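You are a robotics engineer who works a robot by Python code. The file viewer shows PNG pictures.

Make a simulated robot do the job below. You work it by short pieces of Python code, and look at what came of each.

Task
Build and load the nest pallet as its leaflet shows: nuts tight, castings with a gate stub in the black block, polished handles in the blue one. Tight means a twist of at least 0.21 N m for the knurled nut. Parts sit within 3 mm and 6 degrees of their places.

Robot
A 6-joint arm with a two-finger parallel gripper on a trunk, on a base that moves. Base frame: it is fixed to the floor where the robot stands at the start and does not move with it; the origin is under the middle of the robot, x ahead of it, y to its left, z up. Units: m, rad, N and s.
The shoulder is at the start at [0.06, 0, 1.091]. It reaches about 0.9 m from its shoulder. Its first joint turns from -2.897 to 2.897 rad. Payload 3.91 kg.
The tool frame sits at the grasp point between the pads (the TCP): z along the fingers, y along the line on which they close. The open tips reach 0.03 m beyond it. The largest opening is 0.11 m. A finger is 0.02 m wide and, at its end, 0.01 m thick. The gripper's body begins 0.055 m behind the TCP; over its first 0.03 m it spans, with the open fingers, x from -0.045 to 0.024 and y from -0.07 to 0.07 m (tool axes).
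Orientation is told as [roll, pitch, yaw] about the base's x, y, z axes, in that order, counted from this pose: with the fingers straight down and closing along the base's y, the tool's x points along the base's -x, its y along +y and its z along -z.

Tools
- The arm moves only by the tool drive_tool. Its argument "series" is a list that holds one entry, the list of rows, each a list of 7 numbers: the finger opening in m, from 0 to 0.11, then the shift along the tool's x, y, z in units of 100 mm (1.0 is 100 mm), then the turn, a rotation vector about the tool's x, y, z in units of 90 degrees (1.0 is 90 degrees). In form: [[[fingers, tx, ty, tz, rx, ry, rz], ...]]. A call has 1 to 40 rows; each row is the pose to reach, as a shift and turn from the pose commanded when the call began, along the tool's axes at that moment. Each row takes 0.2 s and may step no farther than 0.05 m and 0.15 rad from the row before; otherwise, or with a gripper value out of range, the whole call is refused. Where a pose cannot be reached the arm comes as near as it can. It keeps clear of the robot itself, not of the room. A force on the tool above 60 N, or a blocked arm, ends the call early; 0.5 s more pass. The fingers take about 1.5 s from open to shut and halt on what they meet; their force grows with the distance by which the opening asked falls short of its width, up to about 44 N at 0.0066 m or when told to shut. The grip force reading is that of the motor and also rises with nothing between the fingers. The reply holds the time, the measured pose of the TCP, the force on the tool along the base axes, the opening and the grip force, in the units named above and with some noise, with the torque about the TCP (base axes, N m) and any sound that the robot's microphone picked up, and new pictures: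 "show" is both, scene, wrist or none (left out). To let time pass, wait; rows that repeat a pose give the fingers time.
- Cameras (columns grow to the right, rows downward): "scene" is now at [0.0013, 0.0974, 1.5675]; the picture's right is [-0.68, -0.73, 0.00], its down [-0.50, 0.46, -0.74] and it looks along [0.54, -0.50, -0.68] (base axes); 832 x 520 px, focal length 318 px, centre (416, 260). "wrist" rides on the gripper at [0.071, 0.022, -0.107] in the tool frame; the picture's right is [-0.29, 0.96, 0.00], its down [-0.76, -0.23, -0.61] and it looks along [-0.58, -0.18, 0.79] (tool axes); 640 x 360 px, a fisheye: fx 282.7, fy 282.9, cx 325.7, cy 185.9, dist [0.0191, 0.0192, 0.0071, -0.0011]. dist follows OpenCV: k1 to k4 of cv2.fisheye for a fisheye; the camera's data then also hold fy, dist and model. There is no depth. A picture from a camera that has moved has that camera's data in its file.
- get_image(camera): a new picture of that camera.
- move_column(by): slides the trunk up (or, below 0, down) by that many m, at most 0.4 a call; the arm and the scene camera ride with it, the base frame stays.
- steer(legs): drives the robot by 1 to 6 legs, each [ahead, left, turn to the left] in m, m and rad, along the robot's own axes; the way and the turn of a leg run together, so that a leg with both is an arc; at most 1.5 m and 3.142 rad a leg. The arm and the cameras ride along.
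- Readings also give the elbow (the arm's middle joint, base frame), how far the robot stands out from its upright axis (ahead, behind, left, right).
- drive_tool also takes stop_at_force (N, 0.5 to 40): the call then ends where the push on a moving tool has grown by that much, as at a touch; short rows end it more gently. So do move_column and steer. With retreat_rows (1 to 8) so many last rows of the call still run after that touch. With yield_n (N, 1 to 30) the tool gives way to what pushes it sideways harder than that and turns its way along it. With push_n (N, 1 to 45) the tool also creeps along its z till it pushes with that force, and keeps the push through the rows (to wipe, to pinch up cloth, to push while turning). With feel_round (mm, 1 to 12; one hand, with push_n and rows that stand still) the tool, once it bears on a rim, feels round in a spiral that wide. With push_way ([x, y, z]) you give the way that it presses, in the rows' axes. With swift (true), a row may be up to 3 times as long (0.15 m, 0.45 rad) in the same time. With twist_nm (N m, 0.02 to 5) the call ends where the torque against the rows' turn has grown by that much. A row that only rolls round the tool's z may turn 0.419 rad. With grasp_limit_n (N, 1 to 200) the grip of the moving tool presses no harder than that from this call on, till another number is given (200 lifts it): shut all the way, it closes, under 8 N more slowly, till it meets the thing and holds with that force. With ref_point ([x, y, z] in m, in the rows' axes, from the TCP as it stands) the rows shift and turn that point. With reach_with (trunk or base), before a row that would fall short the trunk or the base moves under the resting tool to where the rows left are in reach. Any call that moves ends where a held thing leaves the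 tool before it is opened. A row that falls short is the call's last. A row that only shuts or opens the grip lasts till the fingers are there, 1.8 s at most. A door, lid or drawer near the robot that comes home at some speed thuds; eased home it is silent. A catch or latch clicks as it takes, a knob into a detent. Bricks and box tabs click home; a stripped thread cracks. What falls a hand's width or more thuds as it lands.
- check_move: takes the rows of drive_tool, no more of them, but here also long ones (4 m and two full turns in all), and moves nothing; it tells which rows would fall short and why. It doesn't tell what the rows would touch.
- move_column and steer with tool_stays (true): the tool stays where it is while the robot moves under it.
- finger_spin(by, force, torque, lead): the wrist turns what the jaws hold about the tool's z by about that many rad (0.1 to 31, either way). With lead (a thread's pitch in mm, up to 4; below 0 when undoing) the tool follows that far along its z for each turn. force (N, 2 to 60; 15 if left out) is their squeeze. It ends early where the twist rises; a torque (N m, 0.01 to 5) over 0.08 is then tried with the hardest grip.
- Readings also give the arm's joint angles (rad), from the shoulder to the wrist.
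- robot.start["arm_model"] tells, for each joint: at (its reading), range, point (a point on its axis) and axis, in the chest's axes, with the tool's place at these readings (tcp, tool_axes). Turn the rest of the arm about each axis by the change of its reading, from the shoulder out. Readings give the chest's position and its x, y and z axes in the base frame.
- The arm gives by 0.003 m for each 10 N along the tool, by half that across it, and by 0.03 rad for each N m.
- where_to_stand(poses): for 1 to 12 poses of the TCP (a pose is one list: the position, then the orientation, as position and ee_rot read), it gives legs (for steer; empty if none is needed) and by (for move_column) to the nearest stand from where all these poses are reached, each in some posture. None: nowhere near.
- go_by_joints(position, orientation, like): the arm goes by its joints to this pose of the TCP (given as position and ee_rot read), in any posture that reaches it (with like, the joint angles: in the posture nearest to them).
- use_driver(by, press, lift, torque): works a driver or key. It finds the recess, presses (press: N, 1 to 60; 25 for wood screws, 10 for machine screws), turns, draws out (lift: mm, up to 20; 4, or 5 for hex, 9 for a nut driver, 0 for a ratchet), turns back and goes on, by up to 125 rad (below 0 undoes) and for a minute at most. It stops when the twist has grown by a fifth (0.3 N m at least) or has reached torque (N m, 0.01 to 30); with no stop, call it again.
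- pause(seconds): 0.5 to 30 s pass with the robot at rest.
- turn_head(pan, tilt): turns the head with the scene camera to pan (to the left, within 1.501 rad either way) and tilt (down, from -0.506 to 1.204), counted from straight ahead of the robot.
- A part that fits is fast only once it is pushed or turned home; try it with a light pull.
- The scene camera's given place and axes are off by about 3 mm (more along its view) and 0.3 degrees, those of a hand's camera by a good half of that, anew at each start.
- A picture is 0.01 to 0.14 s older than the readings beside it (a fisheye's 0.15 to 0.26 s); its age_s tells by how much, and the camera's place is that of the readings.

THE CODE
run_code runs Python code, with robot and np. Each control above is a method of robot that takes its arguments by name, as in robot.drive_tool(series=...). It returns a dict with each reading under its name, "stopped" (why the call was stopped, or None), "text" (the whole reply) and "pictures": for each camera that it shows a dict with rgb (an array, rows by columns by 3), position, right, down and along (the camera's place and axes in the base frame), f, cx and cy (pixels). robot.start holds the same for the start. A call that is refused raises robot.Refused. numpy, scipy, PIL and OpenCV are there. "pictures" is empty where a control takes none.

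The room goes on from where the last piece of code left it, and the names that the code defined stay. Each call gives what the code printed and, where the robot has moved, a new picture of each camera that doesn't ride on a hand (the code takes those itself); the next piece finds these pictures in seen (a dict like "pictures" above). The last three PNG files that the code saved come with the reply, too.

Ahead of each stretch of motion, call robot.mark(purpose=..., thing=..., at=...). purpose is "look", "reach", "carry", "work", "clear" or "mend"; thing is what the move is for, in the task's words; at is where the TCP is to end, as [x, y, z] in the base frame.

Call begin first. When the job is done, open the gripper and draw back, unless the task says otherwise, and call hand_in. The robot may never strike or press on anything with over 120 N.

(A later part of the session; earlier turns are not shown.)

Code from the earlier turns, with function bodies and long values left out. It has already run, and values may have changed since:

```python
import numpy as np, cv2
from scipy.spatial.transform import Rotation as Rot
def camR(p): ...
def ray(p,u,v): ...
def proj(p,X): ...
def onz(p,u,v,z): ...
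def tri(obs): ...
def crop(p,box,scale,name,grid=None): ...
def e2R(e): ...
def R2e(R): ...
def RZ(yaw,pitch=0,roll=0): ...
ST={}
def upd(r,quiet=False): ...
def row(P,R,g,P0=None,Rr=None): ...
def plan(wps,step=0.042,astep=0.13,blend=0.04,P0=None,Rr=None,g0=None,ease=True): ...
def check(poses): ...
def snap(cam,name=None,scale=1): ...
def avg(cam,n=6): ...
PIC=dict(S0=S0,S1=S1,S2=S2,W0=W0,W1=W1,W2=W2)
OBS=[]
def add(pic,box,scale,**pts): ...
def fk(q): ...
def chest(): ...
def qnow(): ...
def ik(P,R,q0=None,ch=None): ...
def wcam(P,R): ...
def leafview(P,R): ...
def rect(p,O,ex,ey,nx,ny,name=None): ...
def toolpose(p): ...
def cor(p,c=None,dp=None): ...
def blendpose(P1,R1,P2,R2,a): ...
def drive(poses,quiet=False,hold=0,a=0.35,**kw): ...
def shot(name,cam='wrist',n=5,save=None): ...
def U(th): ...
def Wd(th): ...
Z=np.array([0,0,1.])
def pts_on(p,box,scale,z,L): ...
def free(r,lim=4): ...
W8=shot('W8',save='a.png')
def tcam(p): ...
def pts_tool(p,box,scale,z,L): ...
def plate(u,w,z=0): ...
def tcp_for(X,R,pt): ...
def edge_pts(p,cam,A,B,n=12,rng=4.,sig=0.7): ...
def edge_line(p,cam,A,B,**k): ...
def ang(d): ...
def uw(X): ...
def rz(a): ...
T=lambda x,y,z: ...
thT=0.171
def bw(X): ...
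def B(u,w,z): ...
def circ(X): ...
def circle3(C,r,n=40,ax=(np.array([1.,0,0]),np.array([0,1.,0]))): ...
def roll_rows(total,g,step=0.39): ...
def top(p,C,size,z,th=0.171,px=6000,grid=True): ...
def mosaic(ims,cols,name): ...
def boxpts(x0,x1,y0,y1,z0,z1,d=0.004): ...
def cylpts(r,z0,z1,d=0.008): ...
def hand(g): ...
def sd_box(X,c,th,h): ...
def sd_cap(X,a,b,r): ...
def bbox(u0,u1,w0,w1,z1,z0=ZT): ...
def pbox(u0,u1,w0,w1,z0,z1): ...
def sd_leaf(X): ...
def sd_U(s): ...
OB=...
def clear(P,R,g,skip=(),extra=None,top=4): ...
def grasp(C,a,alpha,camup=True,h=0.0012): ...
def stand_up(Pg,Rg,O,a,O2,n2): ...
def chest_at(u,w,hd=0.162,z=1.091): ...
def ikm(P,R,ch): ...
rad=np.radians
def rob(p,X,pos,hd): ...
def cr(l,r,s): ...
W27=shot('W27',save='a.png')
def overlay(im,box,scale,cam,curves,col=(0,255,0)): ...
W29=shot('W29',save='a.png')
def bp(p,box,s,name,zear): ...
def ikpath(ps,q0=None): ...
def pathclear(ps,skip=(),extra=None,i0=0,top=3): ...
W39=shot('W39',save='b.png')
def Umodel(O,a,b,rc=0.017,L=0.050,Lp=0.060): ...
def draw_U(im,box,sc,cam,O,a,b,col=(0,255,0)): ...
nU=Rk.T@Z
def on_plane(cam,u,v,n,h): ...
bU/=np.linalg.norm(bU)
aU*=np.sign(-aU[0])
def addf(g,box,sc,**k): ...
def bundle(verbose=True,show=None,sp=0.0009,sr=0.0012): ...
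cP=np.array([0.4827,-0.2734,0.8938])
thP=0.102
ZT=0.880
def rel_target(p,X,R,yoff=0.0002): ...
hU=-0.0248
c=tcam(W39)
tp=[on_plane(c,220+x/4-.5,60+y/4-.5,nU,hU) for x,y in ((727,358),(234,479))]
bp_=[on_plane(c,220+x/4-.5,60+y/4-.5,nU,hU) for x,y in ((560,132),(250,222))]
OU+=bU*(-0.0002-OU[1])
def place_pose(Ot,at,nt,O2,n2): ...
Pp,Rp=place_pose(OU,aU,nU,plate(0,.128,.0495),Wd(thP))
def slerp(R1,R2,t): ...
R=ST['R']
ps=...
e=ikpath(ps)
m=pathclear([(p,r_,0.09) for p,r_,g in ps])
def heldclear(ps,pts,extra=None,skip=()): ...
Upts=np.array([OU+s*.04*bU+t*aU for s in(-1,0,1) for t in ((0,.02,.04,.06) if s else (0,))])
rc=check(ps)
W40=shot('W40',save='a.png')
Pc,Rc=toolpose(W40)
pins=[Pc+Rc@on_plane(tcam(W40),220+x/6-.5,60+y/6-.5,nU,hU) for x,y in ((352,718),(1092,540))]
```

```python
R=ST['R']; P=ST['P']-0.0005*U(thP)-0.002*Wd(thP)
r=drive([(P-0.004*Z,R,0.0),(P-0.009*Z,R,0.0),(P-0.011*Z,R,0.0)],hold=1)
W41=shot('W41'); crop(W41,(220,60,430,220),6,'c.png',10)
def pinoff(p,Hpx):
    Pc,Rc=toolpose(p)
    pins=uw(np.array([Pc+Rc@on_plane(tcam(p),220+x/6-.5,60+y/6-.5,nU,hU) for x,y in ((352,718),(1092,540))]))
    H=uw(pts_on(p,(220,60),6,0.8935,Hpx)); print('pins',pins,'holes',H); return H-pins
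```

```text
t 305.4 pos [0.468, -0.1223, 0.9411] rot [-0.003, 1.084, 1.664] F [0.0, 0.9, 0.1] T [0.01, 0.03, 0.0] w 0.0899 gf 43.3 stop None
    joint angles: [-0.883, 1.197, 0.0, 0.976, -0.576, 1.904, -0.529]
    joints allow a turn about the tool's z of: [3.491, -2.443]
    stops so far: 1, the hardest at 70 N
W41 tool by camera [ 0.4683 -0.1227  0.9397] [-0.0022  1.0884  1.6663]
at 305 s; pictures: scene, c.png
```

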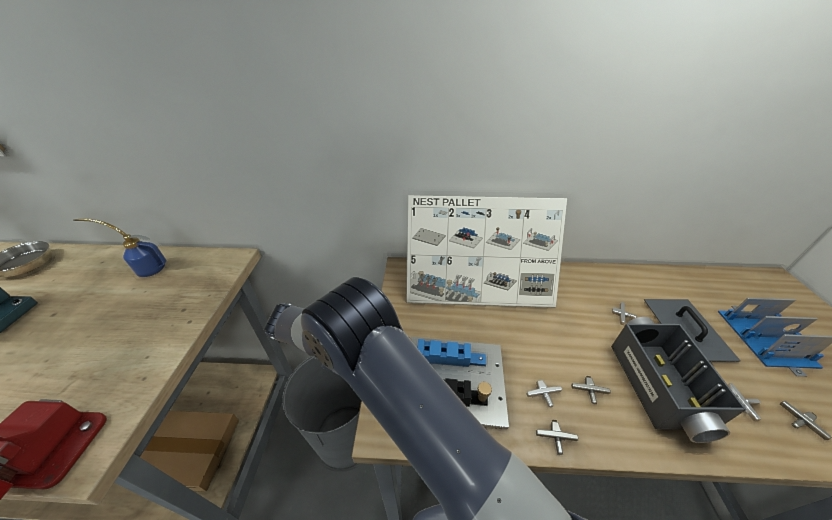

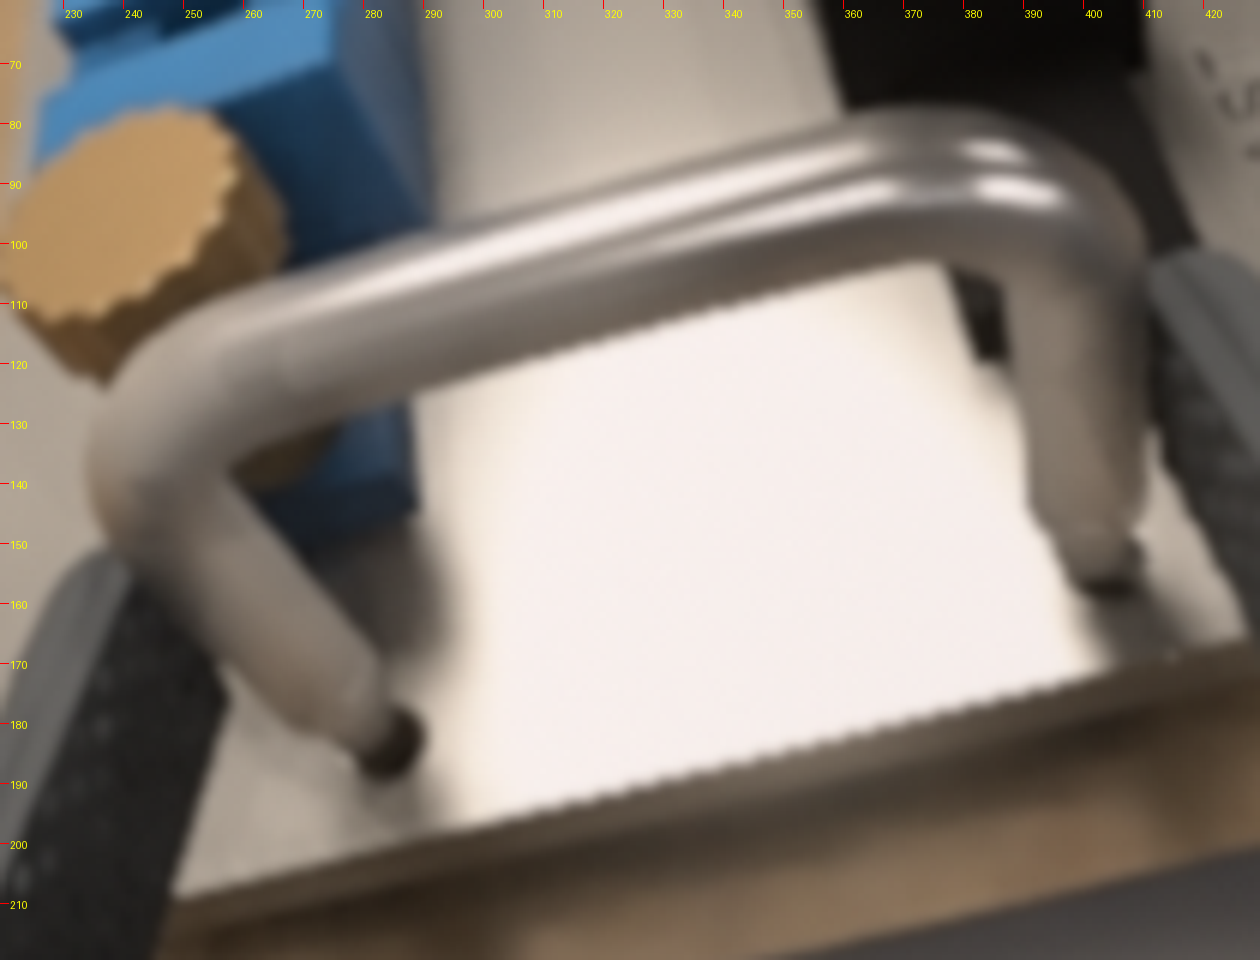

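```python
d=pinoff(W41,[(389,741),(1106,562)]); print(d)
dm=d.mean(0); assert np.abs(dm[:2]).max()<0.003
R=ST['R']; P=ST['P']+dm[0]*U(thP)+dm[1]*Wd(thP)
robot.mark(purpose='carry',thing='carry handle',at=list(map(float,Pp)))
ps=[(P-0.001*Z,R,0.0)]+[(P-(0.001+0.003*i)*Z,R,0.0) for i in range(1,8)]
r=drive(ps,stop_at_force=5)
W42=shot('W42',save='a.png'); crop(W42,(220,60,430,220),6,'c.png',10)
```

```text
pins [[ 0.0413  0.1264  0.9002]
 [-0.0391  0.1267  0.8984]] holes [[ 0.0398  0.1266  0.8935]
 [-0.0404  0.1269  0.8935]]
[[-0.0016  0.0002 -0.0067]
 [-0.0014  0.0002 -0.0049]]
t 306.7 pos [0.4643, -0.1229, 0.9367] rot [-0.003, 1.084, 1.664] F [-0.4, 0.3, 0.0] T [0.02, 0.0, 0.0] w 0.0899 gf 43.6 stop stopped in row 4: the force on the tool changed by as much as was asked; the commanded pose now lies on the row's line, as far along as the tool got
    joint angles: [-0.888, 1.203, 0.0, 0.974, -0.571, 1.904, -0.525]
    joints allow a turn about the tool's z of: [3.491, -2.443]
    stops so far: 1, the hardest at 70 N
    stopped in row 4: the force on the tool changed by as much as was asked; the commanded pose now lies on the row's line, as far along as the tool got
W42 tool by camera [ 0.4665 -0.1206  0.9377] [-0.0026  1.0858  1.6663]
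at 307 s; pictures: scene, a.png, c.png
```

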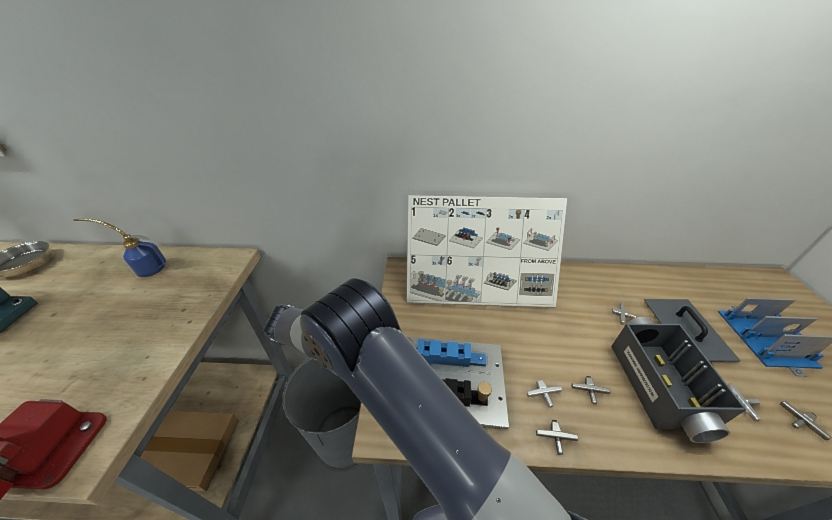

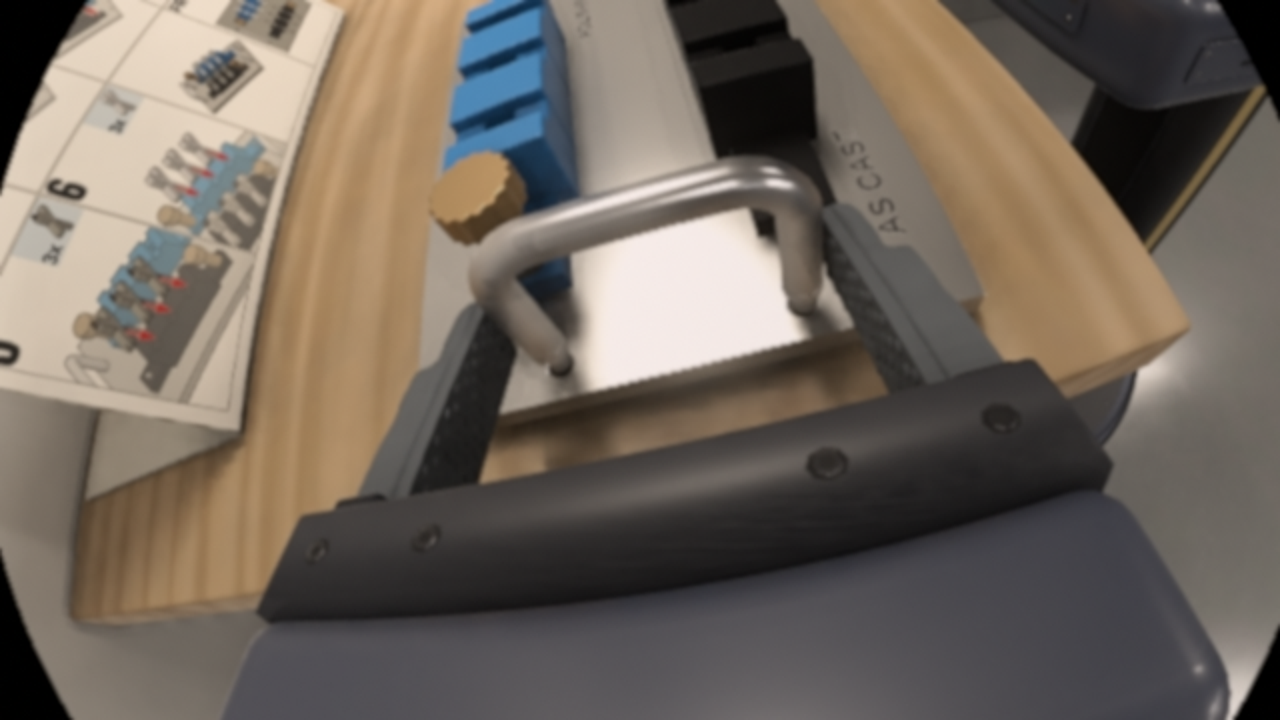

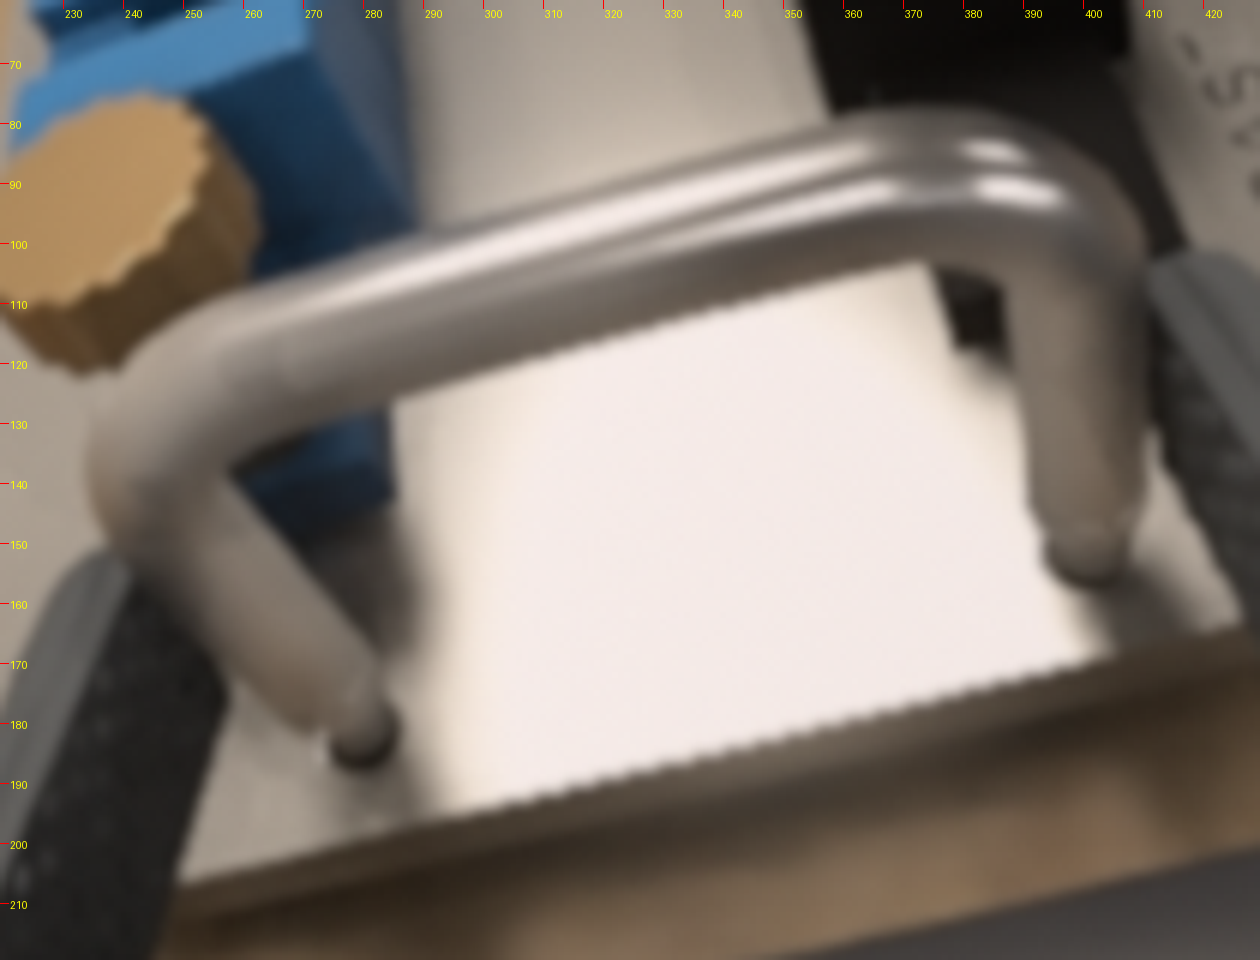

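```python
d=pinoff(W42,[(364,734),(1086,551)]); print(d)
a=crop(W42,(262,165,298,195),20,'a.png',5); b=crop(W42,(383,136,419,166),20,'a.png',5)
a2=crop(W40,(262,165,298,195),20,'a.png',5); b2=crop(W40,(383,136,419,166),20,'a.png',5)
mosaic([a,b,a2,b2],2,'a.png')
crop(W27,(145,25,185,65),18,'b.png',5)
c27=cor(W27); print([onz(c27,x/2-.5,y/2-.5,0.886) for x,y in ((314,72),(333,95))])
```

```text
pins [[ 0.0398  0.1288  0.8981]
 [-0.0406  0.129   0.8963]] holes [[ 0.0403  0.1285  0.8935]
 [-0.04    0.1286  0.8935]]
[[ 0.0005 -0.0002 -0.0046]
 [ 0.0006 -0.0005 -0.0028]]
[array([ 0.5567, -1.2401,  0.886 ]), array([ 0.5676, -1.237 ,  0.886 ])]
at 307 s; pictures: a.png, b.png
```

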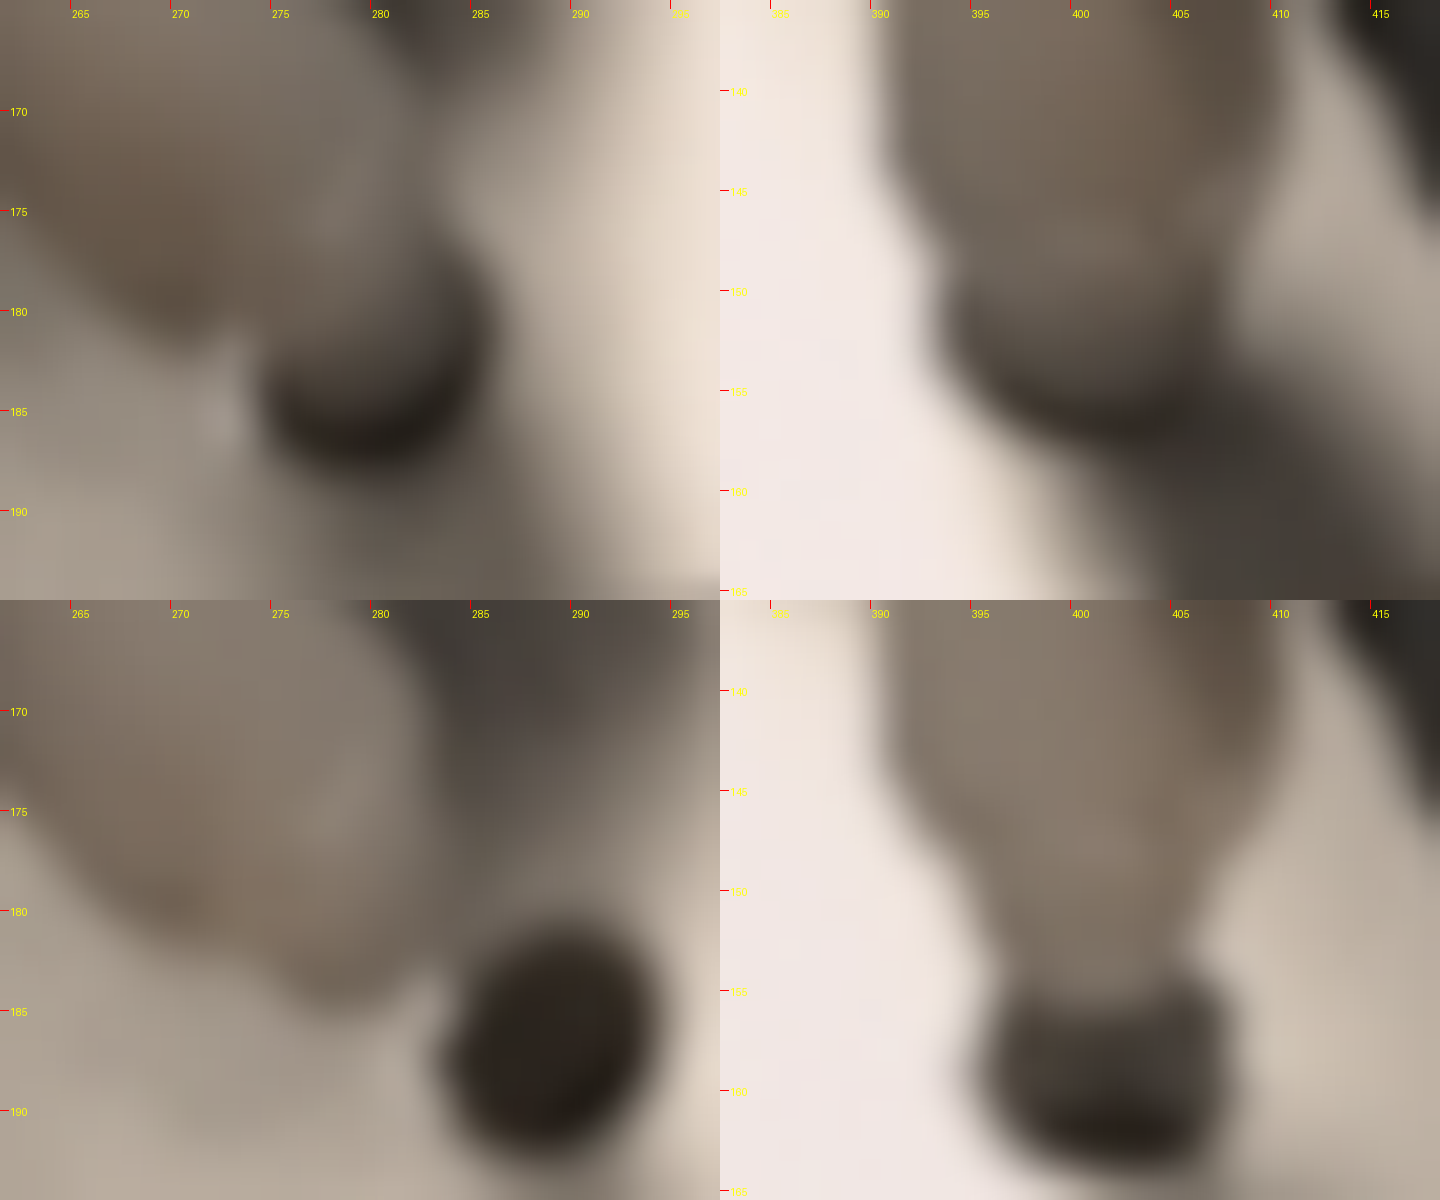

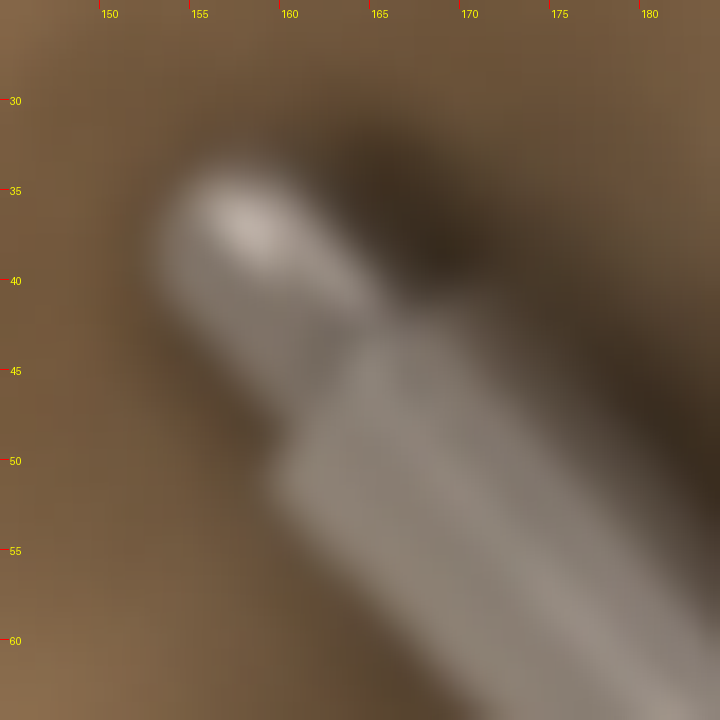

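```python
robot.mark(purpose='work',thing='carry handle',at=list(map(float,Pp)))
def push(n,feel=None,rows=5,g=0.0,way=None):
    w=ST['R'].T@(-Z if way is None else way); kw=dict(push_n=n,push_way=[float(x) for x in w])
    if feel: kw['feel_round']=feel
    r=upd(robot.drive_tool(series=[[[g,0,0,0,0,0,0]]*rows],**kw)); ST['mP'],ST['mR']=ST['P'],ST['R']; return r
r=push(15,feel=2)
W43=shot('W43',save='a.png'); crop(W43,(220,60,430,220),6,'c.png',10)
```

```text
t 309.4 pos [0.4659, -0.1213, 0.9269] rot [0.016, 1.093, 1.693] F [-1.5, -1.1, 1.2] T [0.01, -0.02, 0.04] w 0.0899 gf 43.8 stop stopped in row 5: it sank and bears again, or is held from two sides; the commanded pose is now the measured one
    mean force: [-0.92, 0.98, 5.91]
    joint angles: [-0.89, 1.229, 0.0, 0.96, -0.576, 1.901, -0.532]
    joints allow a turn about the tool's z of: [3.491, -2.443]
    the tool went since the first touch: [-0.0001, 0.0006, -0.0091]
    heard: snap
    stops so far: 1, the hardest at 70 N
    stopped in row 5: it sank and bears again, or is held from two sides; the commanded pose is now the measured one
W43 tool by camera [ 0.4668 -0.1209  0.9285] [0.0155 1.0973 1.695 ]
at 309 s; pictures: scene, a.png, c.png
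```

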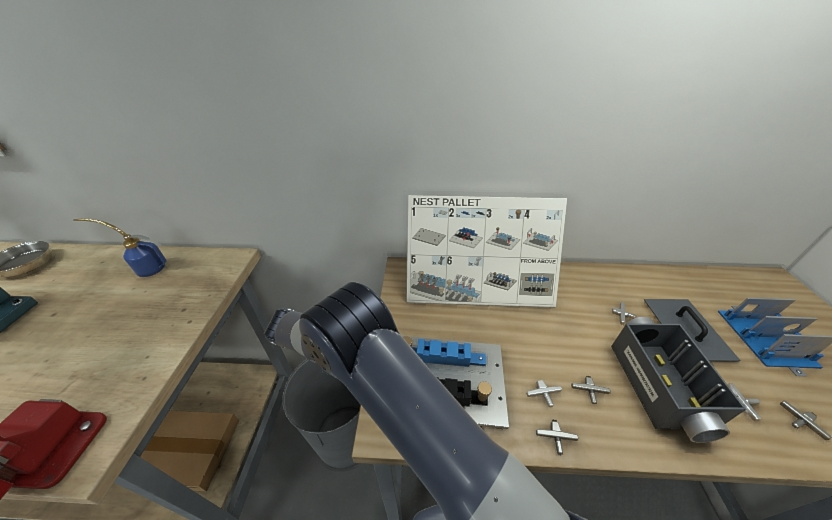

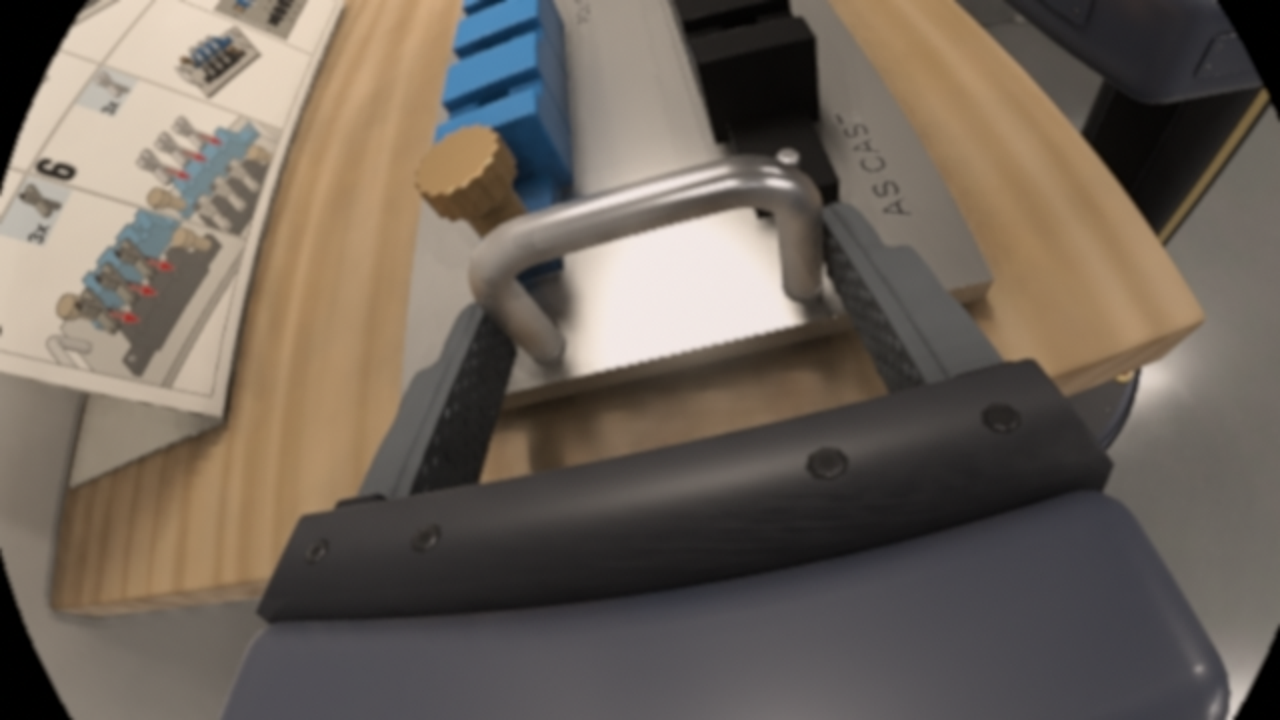

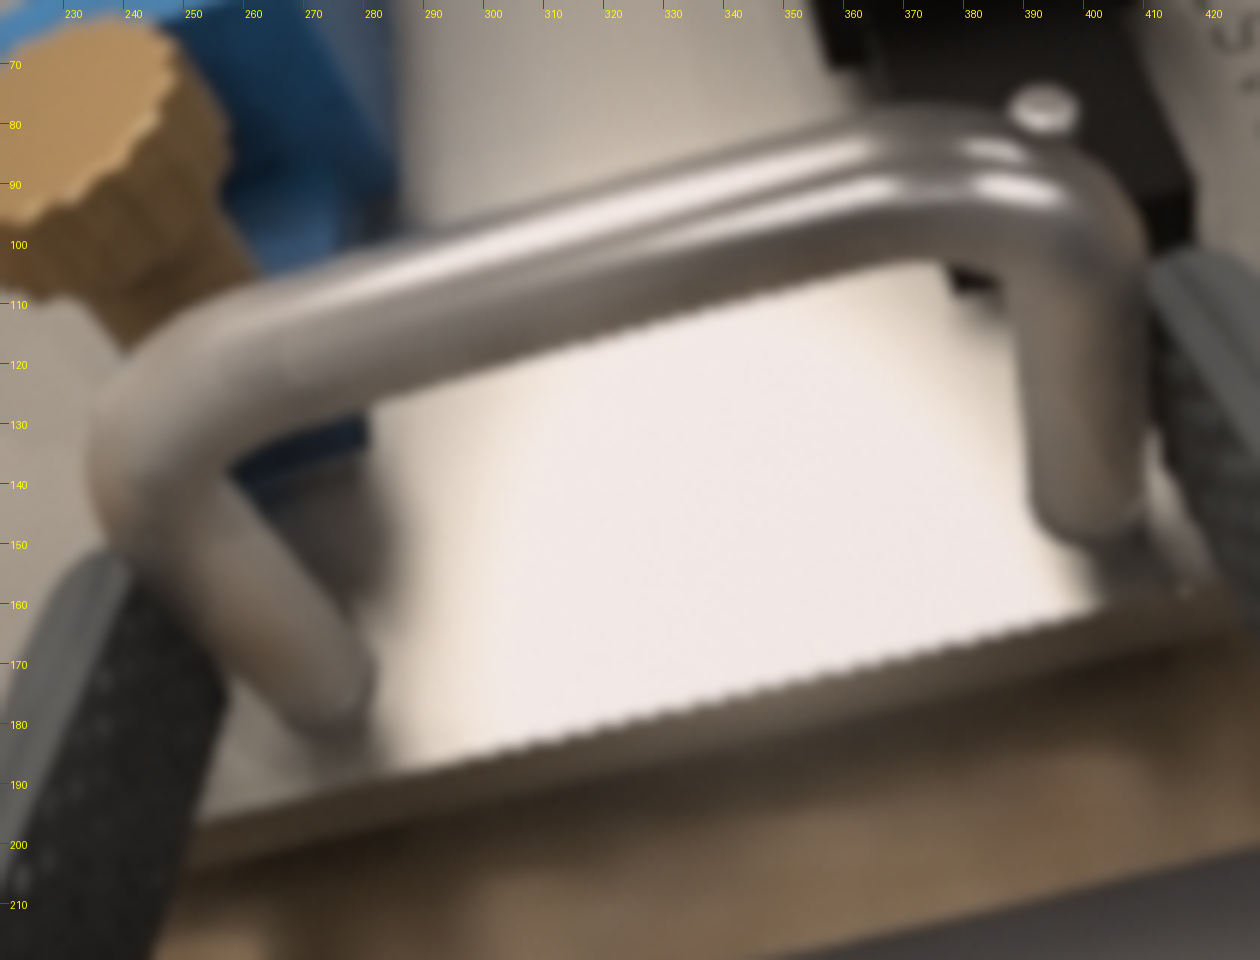

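```python
P=ST['P'];R=ST['R']
r=drive([(P+0.002*Z,R,0.0),(P+0.004*Z,R,0.0)],stop_at_force=4)
print('rose',ST['mP'][2]-P[2])
assert ST['mP'][2]-P[2]<0.003
P=ST['P'];R=ST['R']
robot.mark(purpose='clear',thing='carry handle',at=list(map(float,P+0.07*Z)))
r=drive([(P,R,0.11)],quiet=True)
Rv=RZ(0.2)
ps=plan([(P-0.02*R[:,2]+0.03*Z,R,0.11),(P+0.11*Z-0.01*R[:,2],slerp(R,Rv,0.25),0.11),(B(0.43,-0.50,1.075),Rv,0.11)],step=0.042,astep=0.14,blend=0.03)
e=ikpath(ps); m=pathclear(ps,extra=dict(UL=sd_U(1)))
assert e<1e-3 and m>0.006
r=drive(ps,hold=1)
W44=shot('W44',save='a.png'); S15=shot('S15','scene',6); crop(S15,(360,315,530,440),7,'b.png',10)
```

```text
t 310.4 pos [0.4659, -0.1213, 0.927] rot [0.016, 1.093, 1.693] F [-2.4, 0.8, -1.7] T [-0.02, -0.06, 0.03] w 0.0899 gf 44.3 stop stopped in row 2: the force on the tool changed by as much as was asked; the commanded pose now lies on the row's line, as far along as the tool got
    joint angles: [-0.89, 1.229, 0.0, 0.96, -0.576, 1.899, -0.531]
    joints allow a turn about the tool's z of: [3.491, -2.443]
    stops so far: 1, the hardest at 70 N
    stopped in row 2: the force on the tool changed by as much as was asked; the commanded pose now lies on the row's line, as far along as the tool got
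rose 0.00010000000000010001
ik err 0.0 min [-0.9   0.26  0.91 -0.58  1.13 -0.55] max [0.07 1.21 1.76 0.   1.99 0.  ] max step 0.12
clear [(0.0085, 'tips', 'UL', 0), (0.0187, 'tips', 'UL', 1), (0.0217, 'fing', 'UL', 0)]
t 315.4 pos [0.5071, -0.4164, 1.0755] rot [-0.002, -0.002, 0.2] F [-0.3, 0.2, 0.2] T [0.0, 0.0, -0.02] w 0.1098 gf 0.2 stop None
    joint angles: [0.063, 0.253, 0.0, 1.759, 0.0, 1.127, -0.098]
    joints allow a turn about the tool's z of: [2.967, -2.793]
    stops so far: 1, the hardest at 70 N
W44 tool by camera [ 0.509  -0.4162  1.0751] [-0.0008 -0.0019  0.2007]
at 315 s; pictures: scene, a.png, b.png
```

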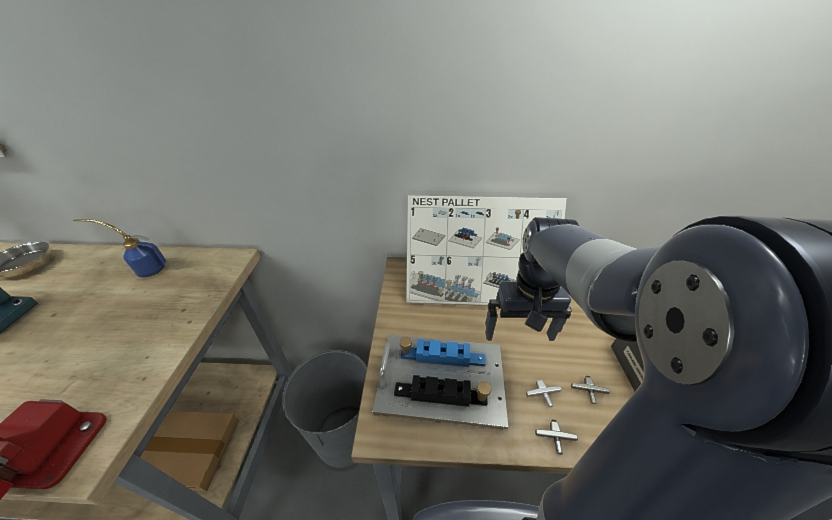

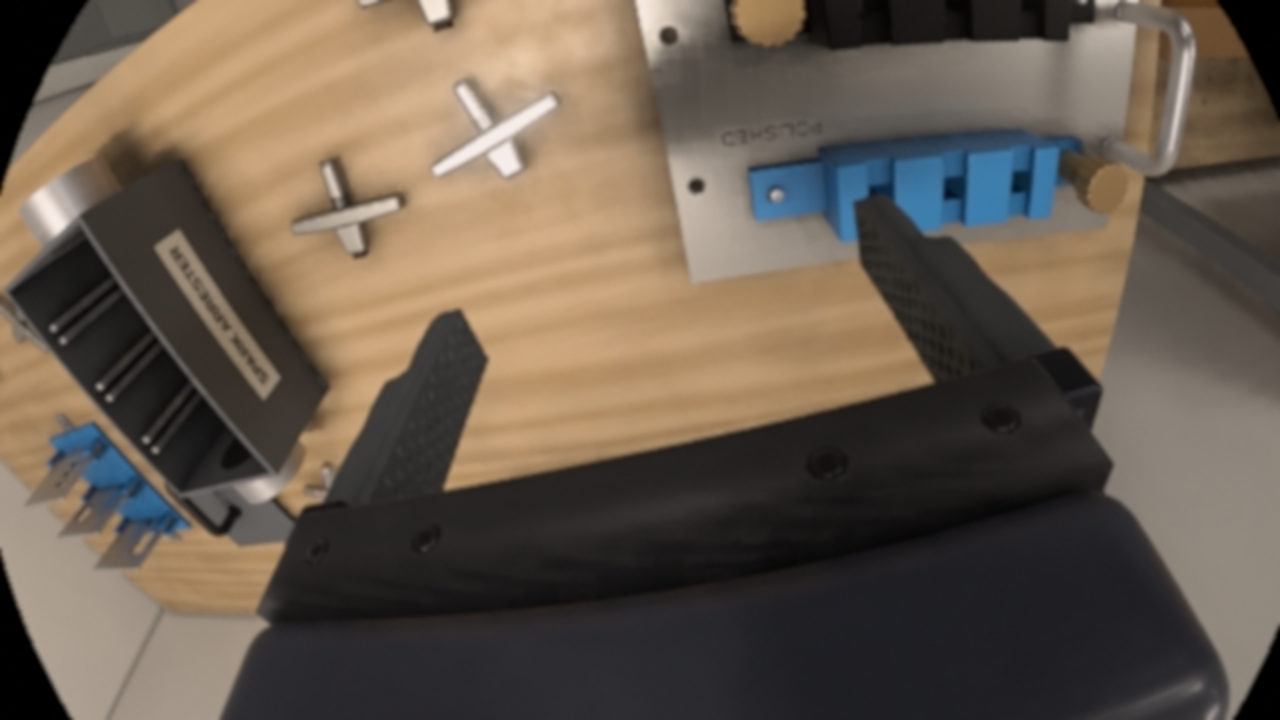

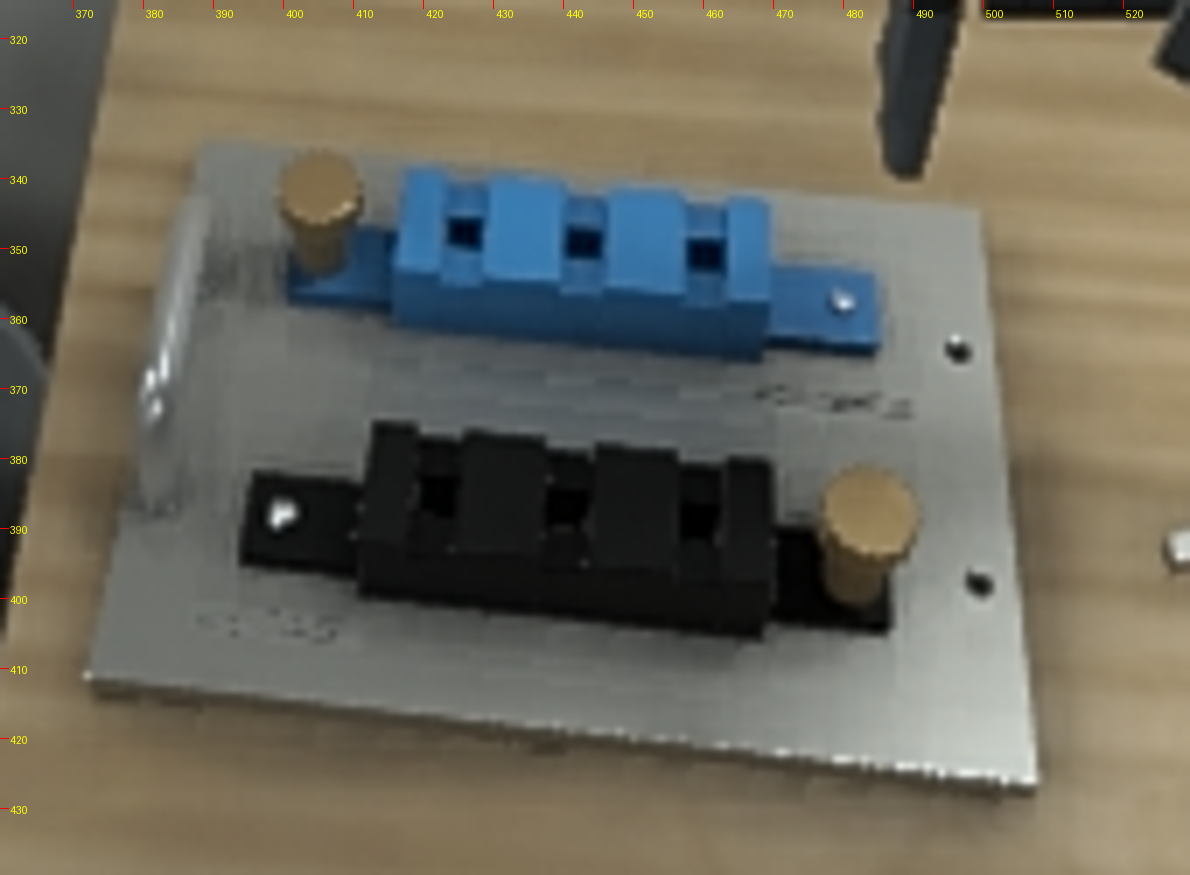

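```python
aU2=-U(thT+0.135); cU2=B(0.393,-1.2735,ZT+.006); alU=rad(25)
Pg,Rg=grasp(cU2+0.021*aU2,aU2,alU,camup=False)
robot.mark(purpose='reach',thing='carry handle',at=list(map(float,Pg)))
r=upd(robot.steer(legs=[[-0.015,-0.33,0.0]])); print(bw(np.array(r['chest position'])))
OB['UL']=sd_U(1)
def armclear(ps,extra=None):
    q=qnow(); c,C=chest(); out=[]
    for i,(P,R,g) in enumerate(ps):
        q,e=ik(P,R,q0=q); pts=fk(q)[2]@C.T+c
        X=np.array([pts[2]+(pts[4]-pts[2])*t for t in np.linspace(0,1,12)])
        out+=[(round(float(f(X).min()-0.055),4),k,i) for k,f in {**OB,**(extra or {})}.items()]
    print('arm',sorted(out)[:2]); return min(out)[0]
hov=Pg+0.04*Z-0.008*Rg[:,2]
ps=plan([(B(0.40,-1.08,1.07),RZ(-1.35),0.11),(B(0.375,-1.26,1.04),slerp(Rg,RZ(-2.5),0.55),0.11),(hov,Rg,0.11)],step=0.042,astep=0.145,blend=0.035)
e=ikpath(ps); m=pathclear(ps); m2=armclear(ps); print(len(ps),R2e(Rg))
assert e<1e-3 and m>0.015 and m2>0.015
r=drive(ps,hold=1)
W45=shot('W45',save='a.png')
mosaic([top(W45,B(0.365,-1.27,0),0.12,0.886,px=7000)],1,'b.png')
```

```text
t 317.6 pos [0.5477, -0.737, 1.0746] rot [0.0, -0.001, 0.205] F [0.6, 0.4, -0.1] T [0.01, 0.05, 0.02] w 0.1098 gf 0.1 stop None
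    joint angles: [0.063, 0.253, 0.0, 1.759, 0.0, 1.127, -0.098]
    stops so far: 1, the hardest at 70 N
[ 0.0015 -0.7955  1.09  ]
ik err 0.0 min [ 0.1   0.26  0.81 -0.36  1.13 -0.06] max [0.9  1.1  1.76 0.   1.49 2.22] max step 0.13
clear [(0.0465, 'tips', 'table', 23), (0.0473, 'cam', 'rack', 23), (0.0592, 'tips', 'table', 22)]
arm [(0.1293, 'rack', 23), (0.1462, 'wall', 23)]
24 [ 0.     -0.4363 -2.8356]
t 323.6 pos [0.5898, -1.1935, 0.9597] rot [0.0, -0.435, -2.834] F [-1.2, 0.9, 0.3] T [-0.02, -0.02, 0.01] w 0.1098 gf 0.1 stop None
    joint angles: [0.857, 1.096, 0.0, 0.81, -0.363, 1.491, 2.224]
    joints allow a turn about the tool's z of: [0.698, -5.236]
    stops so far: 1, the hardest at 70 N
W45 tool by camera [ 0.5912 -1.1926  0.9598] [-0.0013 -0.4358 -2.834 ]
at 324 s; pictures: scene, a.png, b.png
```

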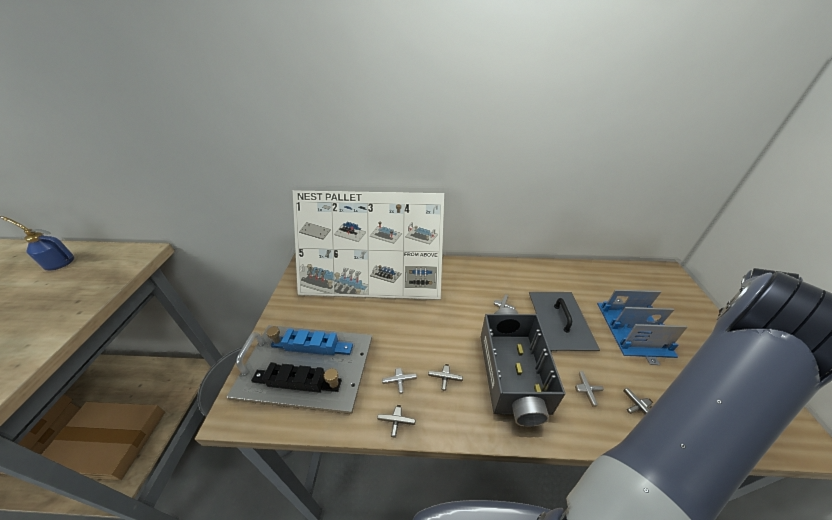

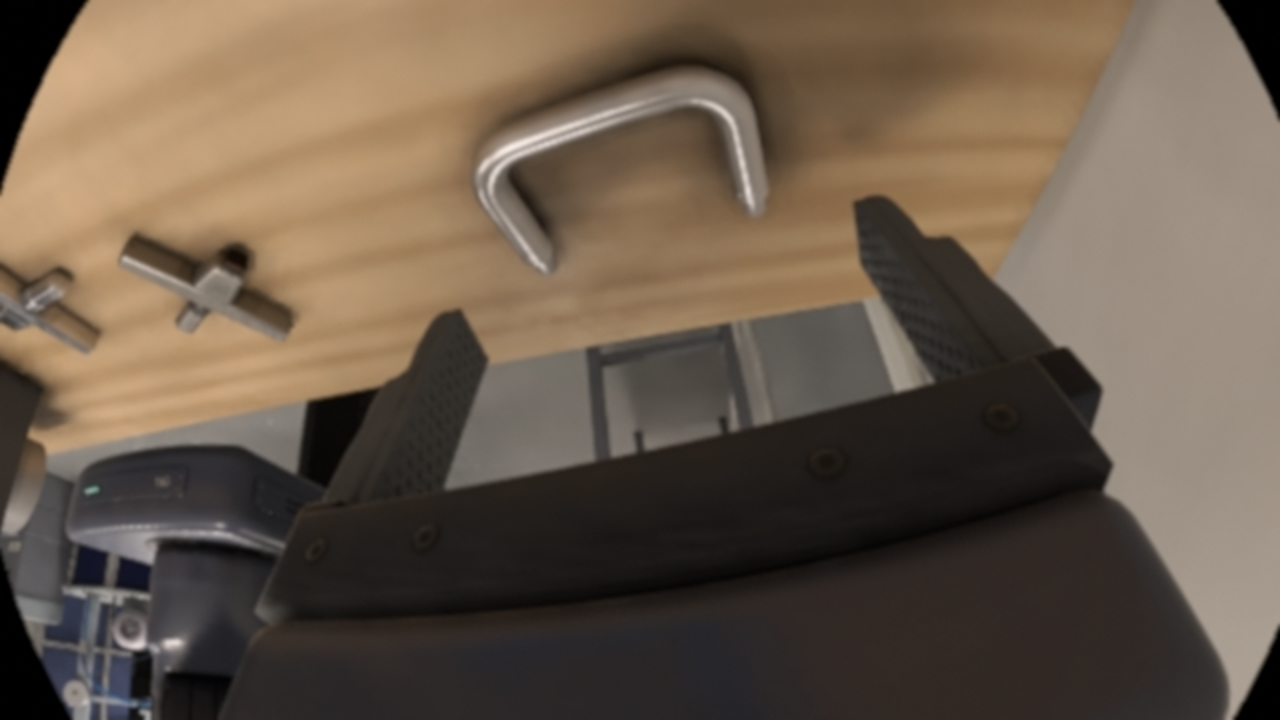

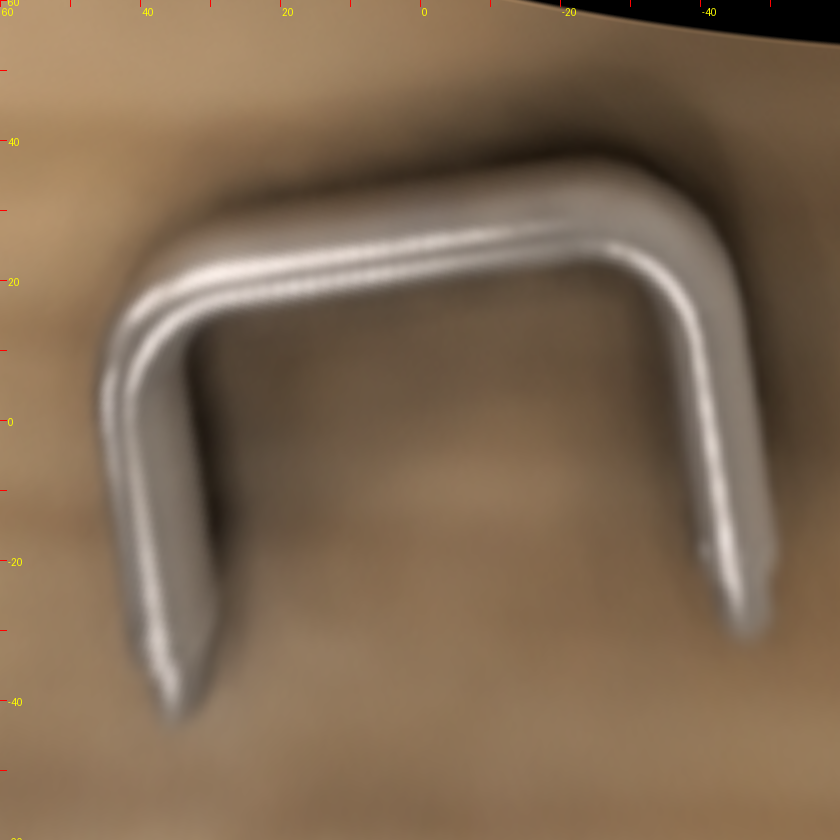

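```python
aU2=-U(thT+0.132); cU2=B(0.3919,-1.2683,ZT+.006)
Pg,Rg=grasp(cU2+0.0205*aU2,aU2,alU,camup=False)
Pt=rel_target(W45,Pg,Rg); print(Pg,Pt)
r=drive(plan([(Pt+0.026*Z,Rg,0.11),(Pt+0.011*Z,Rg,0.11)],step=0.014,ease=False),quiet=True)
assert free(r)
r=drive([(Pt+(0.011-0.003*i)*Z,Rg,0.11) for i in range(1,7)],stop_at_force=3)
W46=shot('W46',n=3,save='a.png')
assert r['stopped'] and abs(ST['mP'][2]-(Pg[2]-0.001))<0.003
P=ST['P']+0.0006*Z; R=ST['R']
r=drive([(P,R,0.0)],hold=1)
W47=shot('W47',save='b.png'); Pk,Rk=ST['mP'],ST['mR']
crop(W47,(220,60,430,220),6,'c.png',10)
```

```text
[ 0.5855 -1.1883  0.9117] [ 0.5843 -1.1883  0.9111]
t 326.2 pos [0.5845, -1.1873, 0.9111] rot [-0.003, -0.436, -2.834] F [0.7, 0.4, -0.1] T [-0.02, 0.01, 0.03] w 0.1098 gf 0.0 stop stopped in row 6: the force on the tool changed by as much as was asked; the commanded pose now lies on the row's line, as far along as the tool got
    joint angles: [0.857, 1.14, 0.0, 0.876, -0.368, 1.386, 2.264]
    joints allow a turn about the tool's z of: [0.698, -5.236]
    stops so far: 1, the hardest at 70 N
    stopped in row 6: the force on the tool changed by as much as was asked; the commanded pose now lies on the row's line, as far along as the tool got
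W46 tool by camera [ 0.5845 -1.1859  0.9105] [-0.0012 -0.4347 -2.8345]
t 327.6 pos [0.5848, -1.1875, 0.9116] rot [-0.002, -0.439, -2.844] F [0.3, -0.4, 1.0] T [0.0, -0.05, 0.02] w 0.09 gf 44.1 stop None
    joint angles: [0.857, 1.143, 0.0, 0.867, -0.367, 1.395, 2.269]
    joints allow a turn about the tool's z of: [0.698, -5.236]
    stops so far: 1, the hardest at 70 N
W47 tool by camera [ 0.5843 -1.1863  0.9112] [-0.0025 -0.4376 -2.8441]
at 328 s; pictures: scene, a.png, b.png, c.png
```

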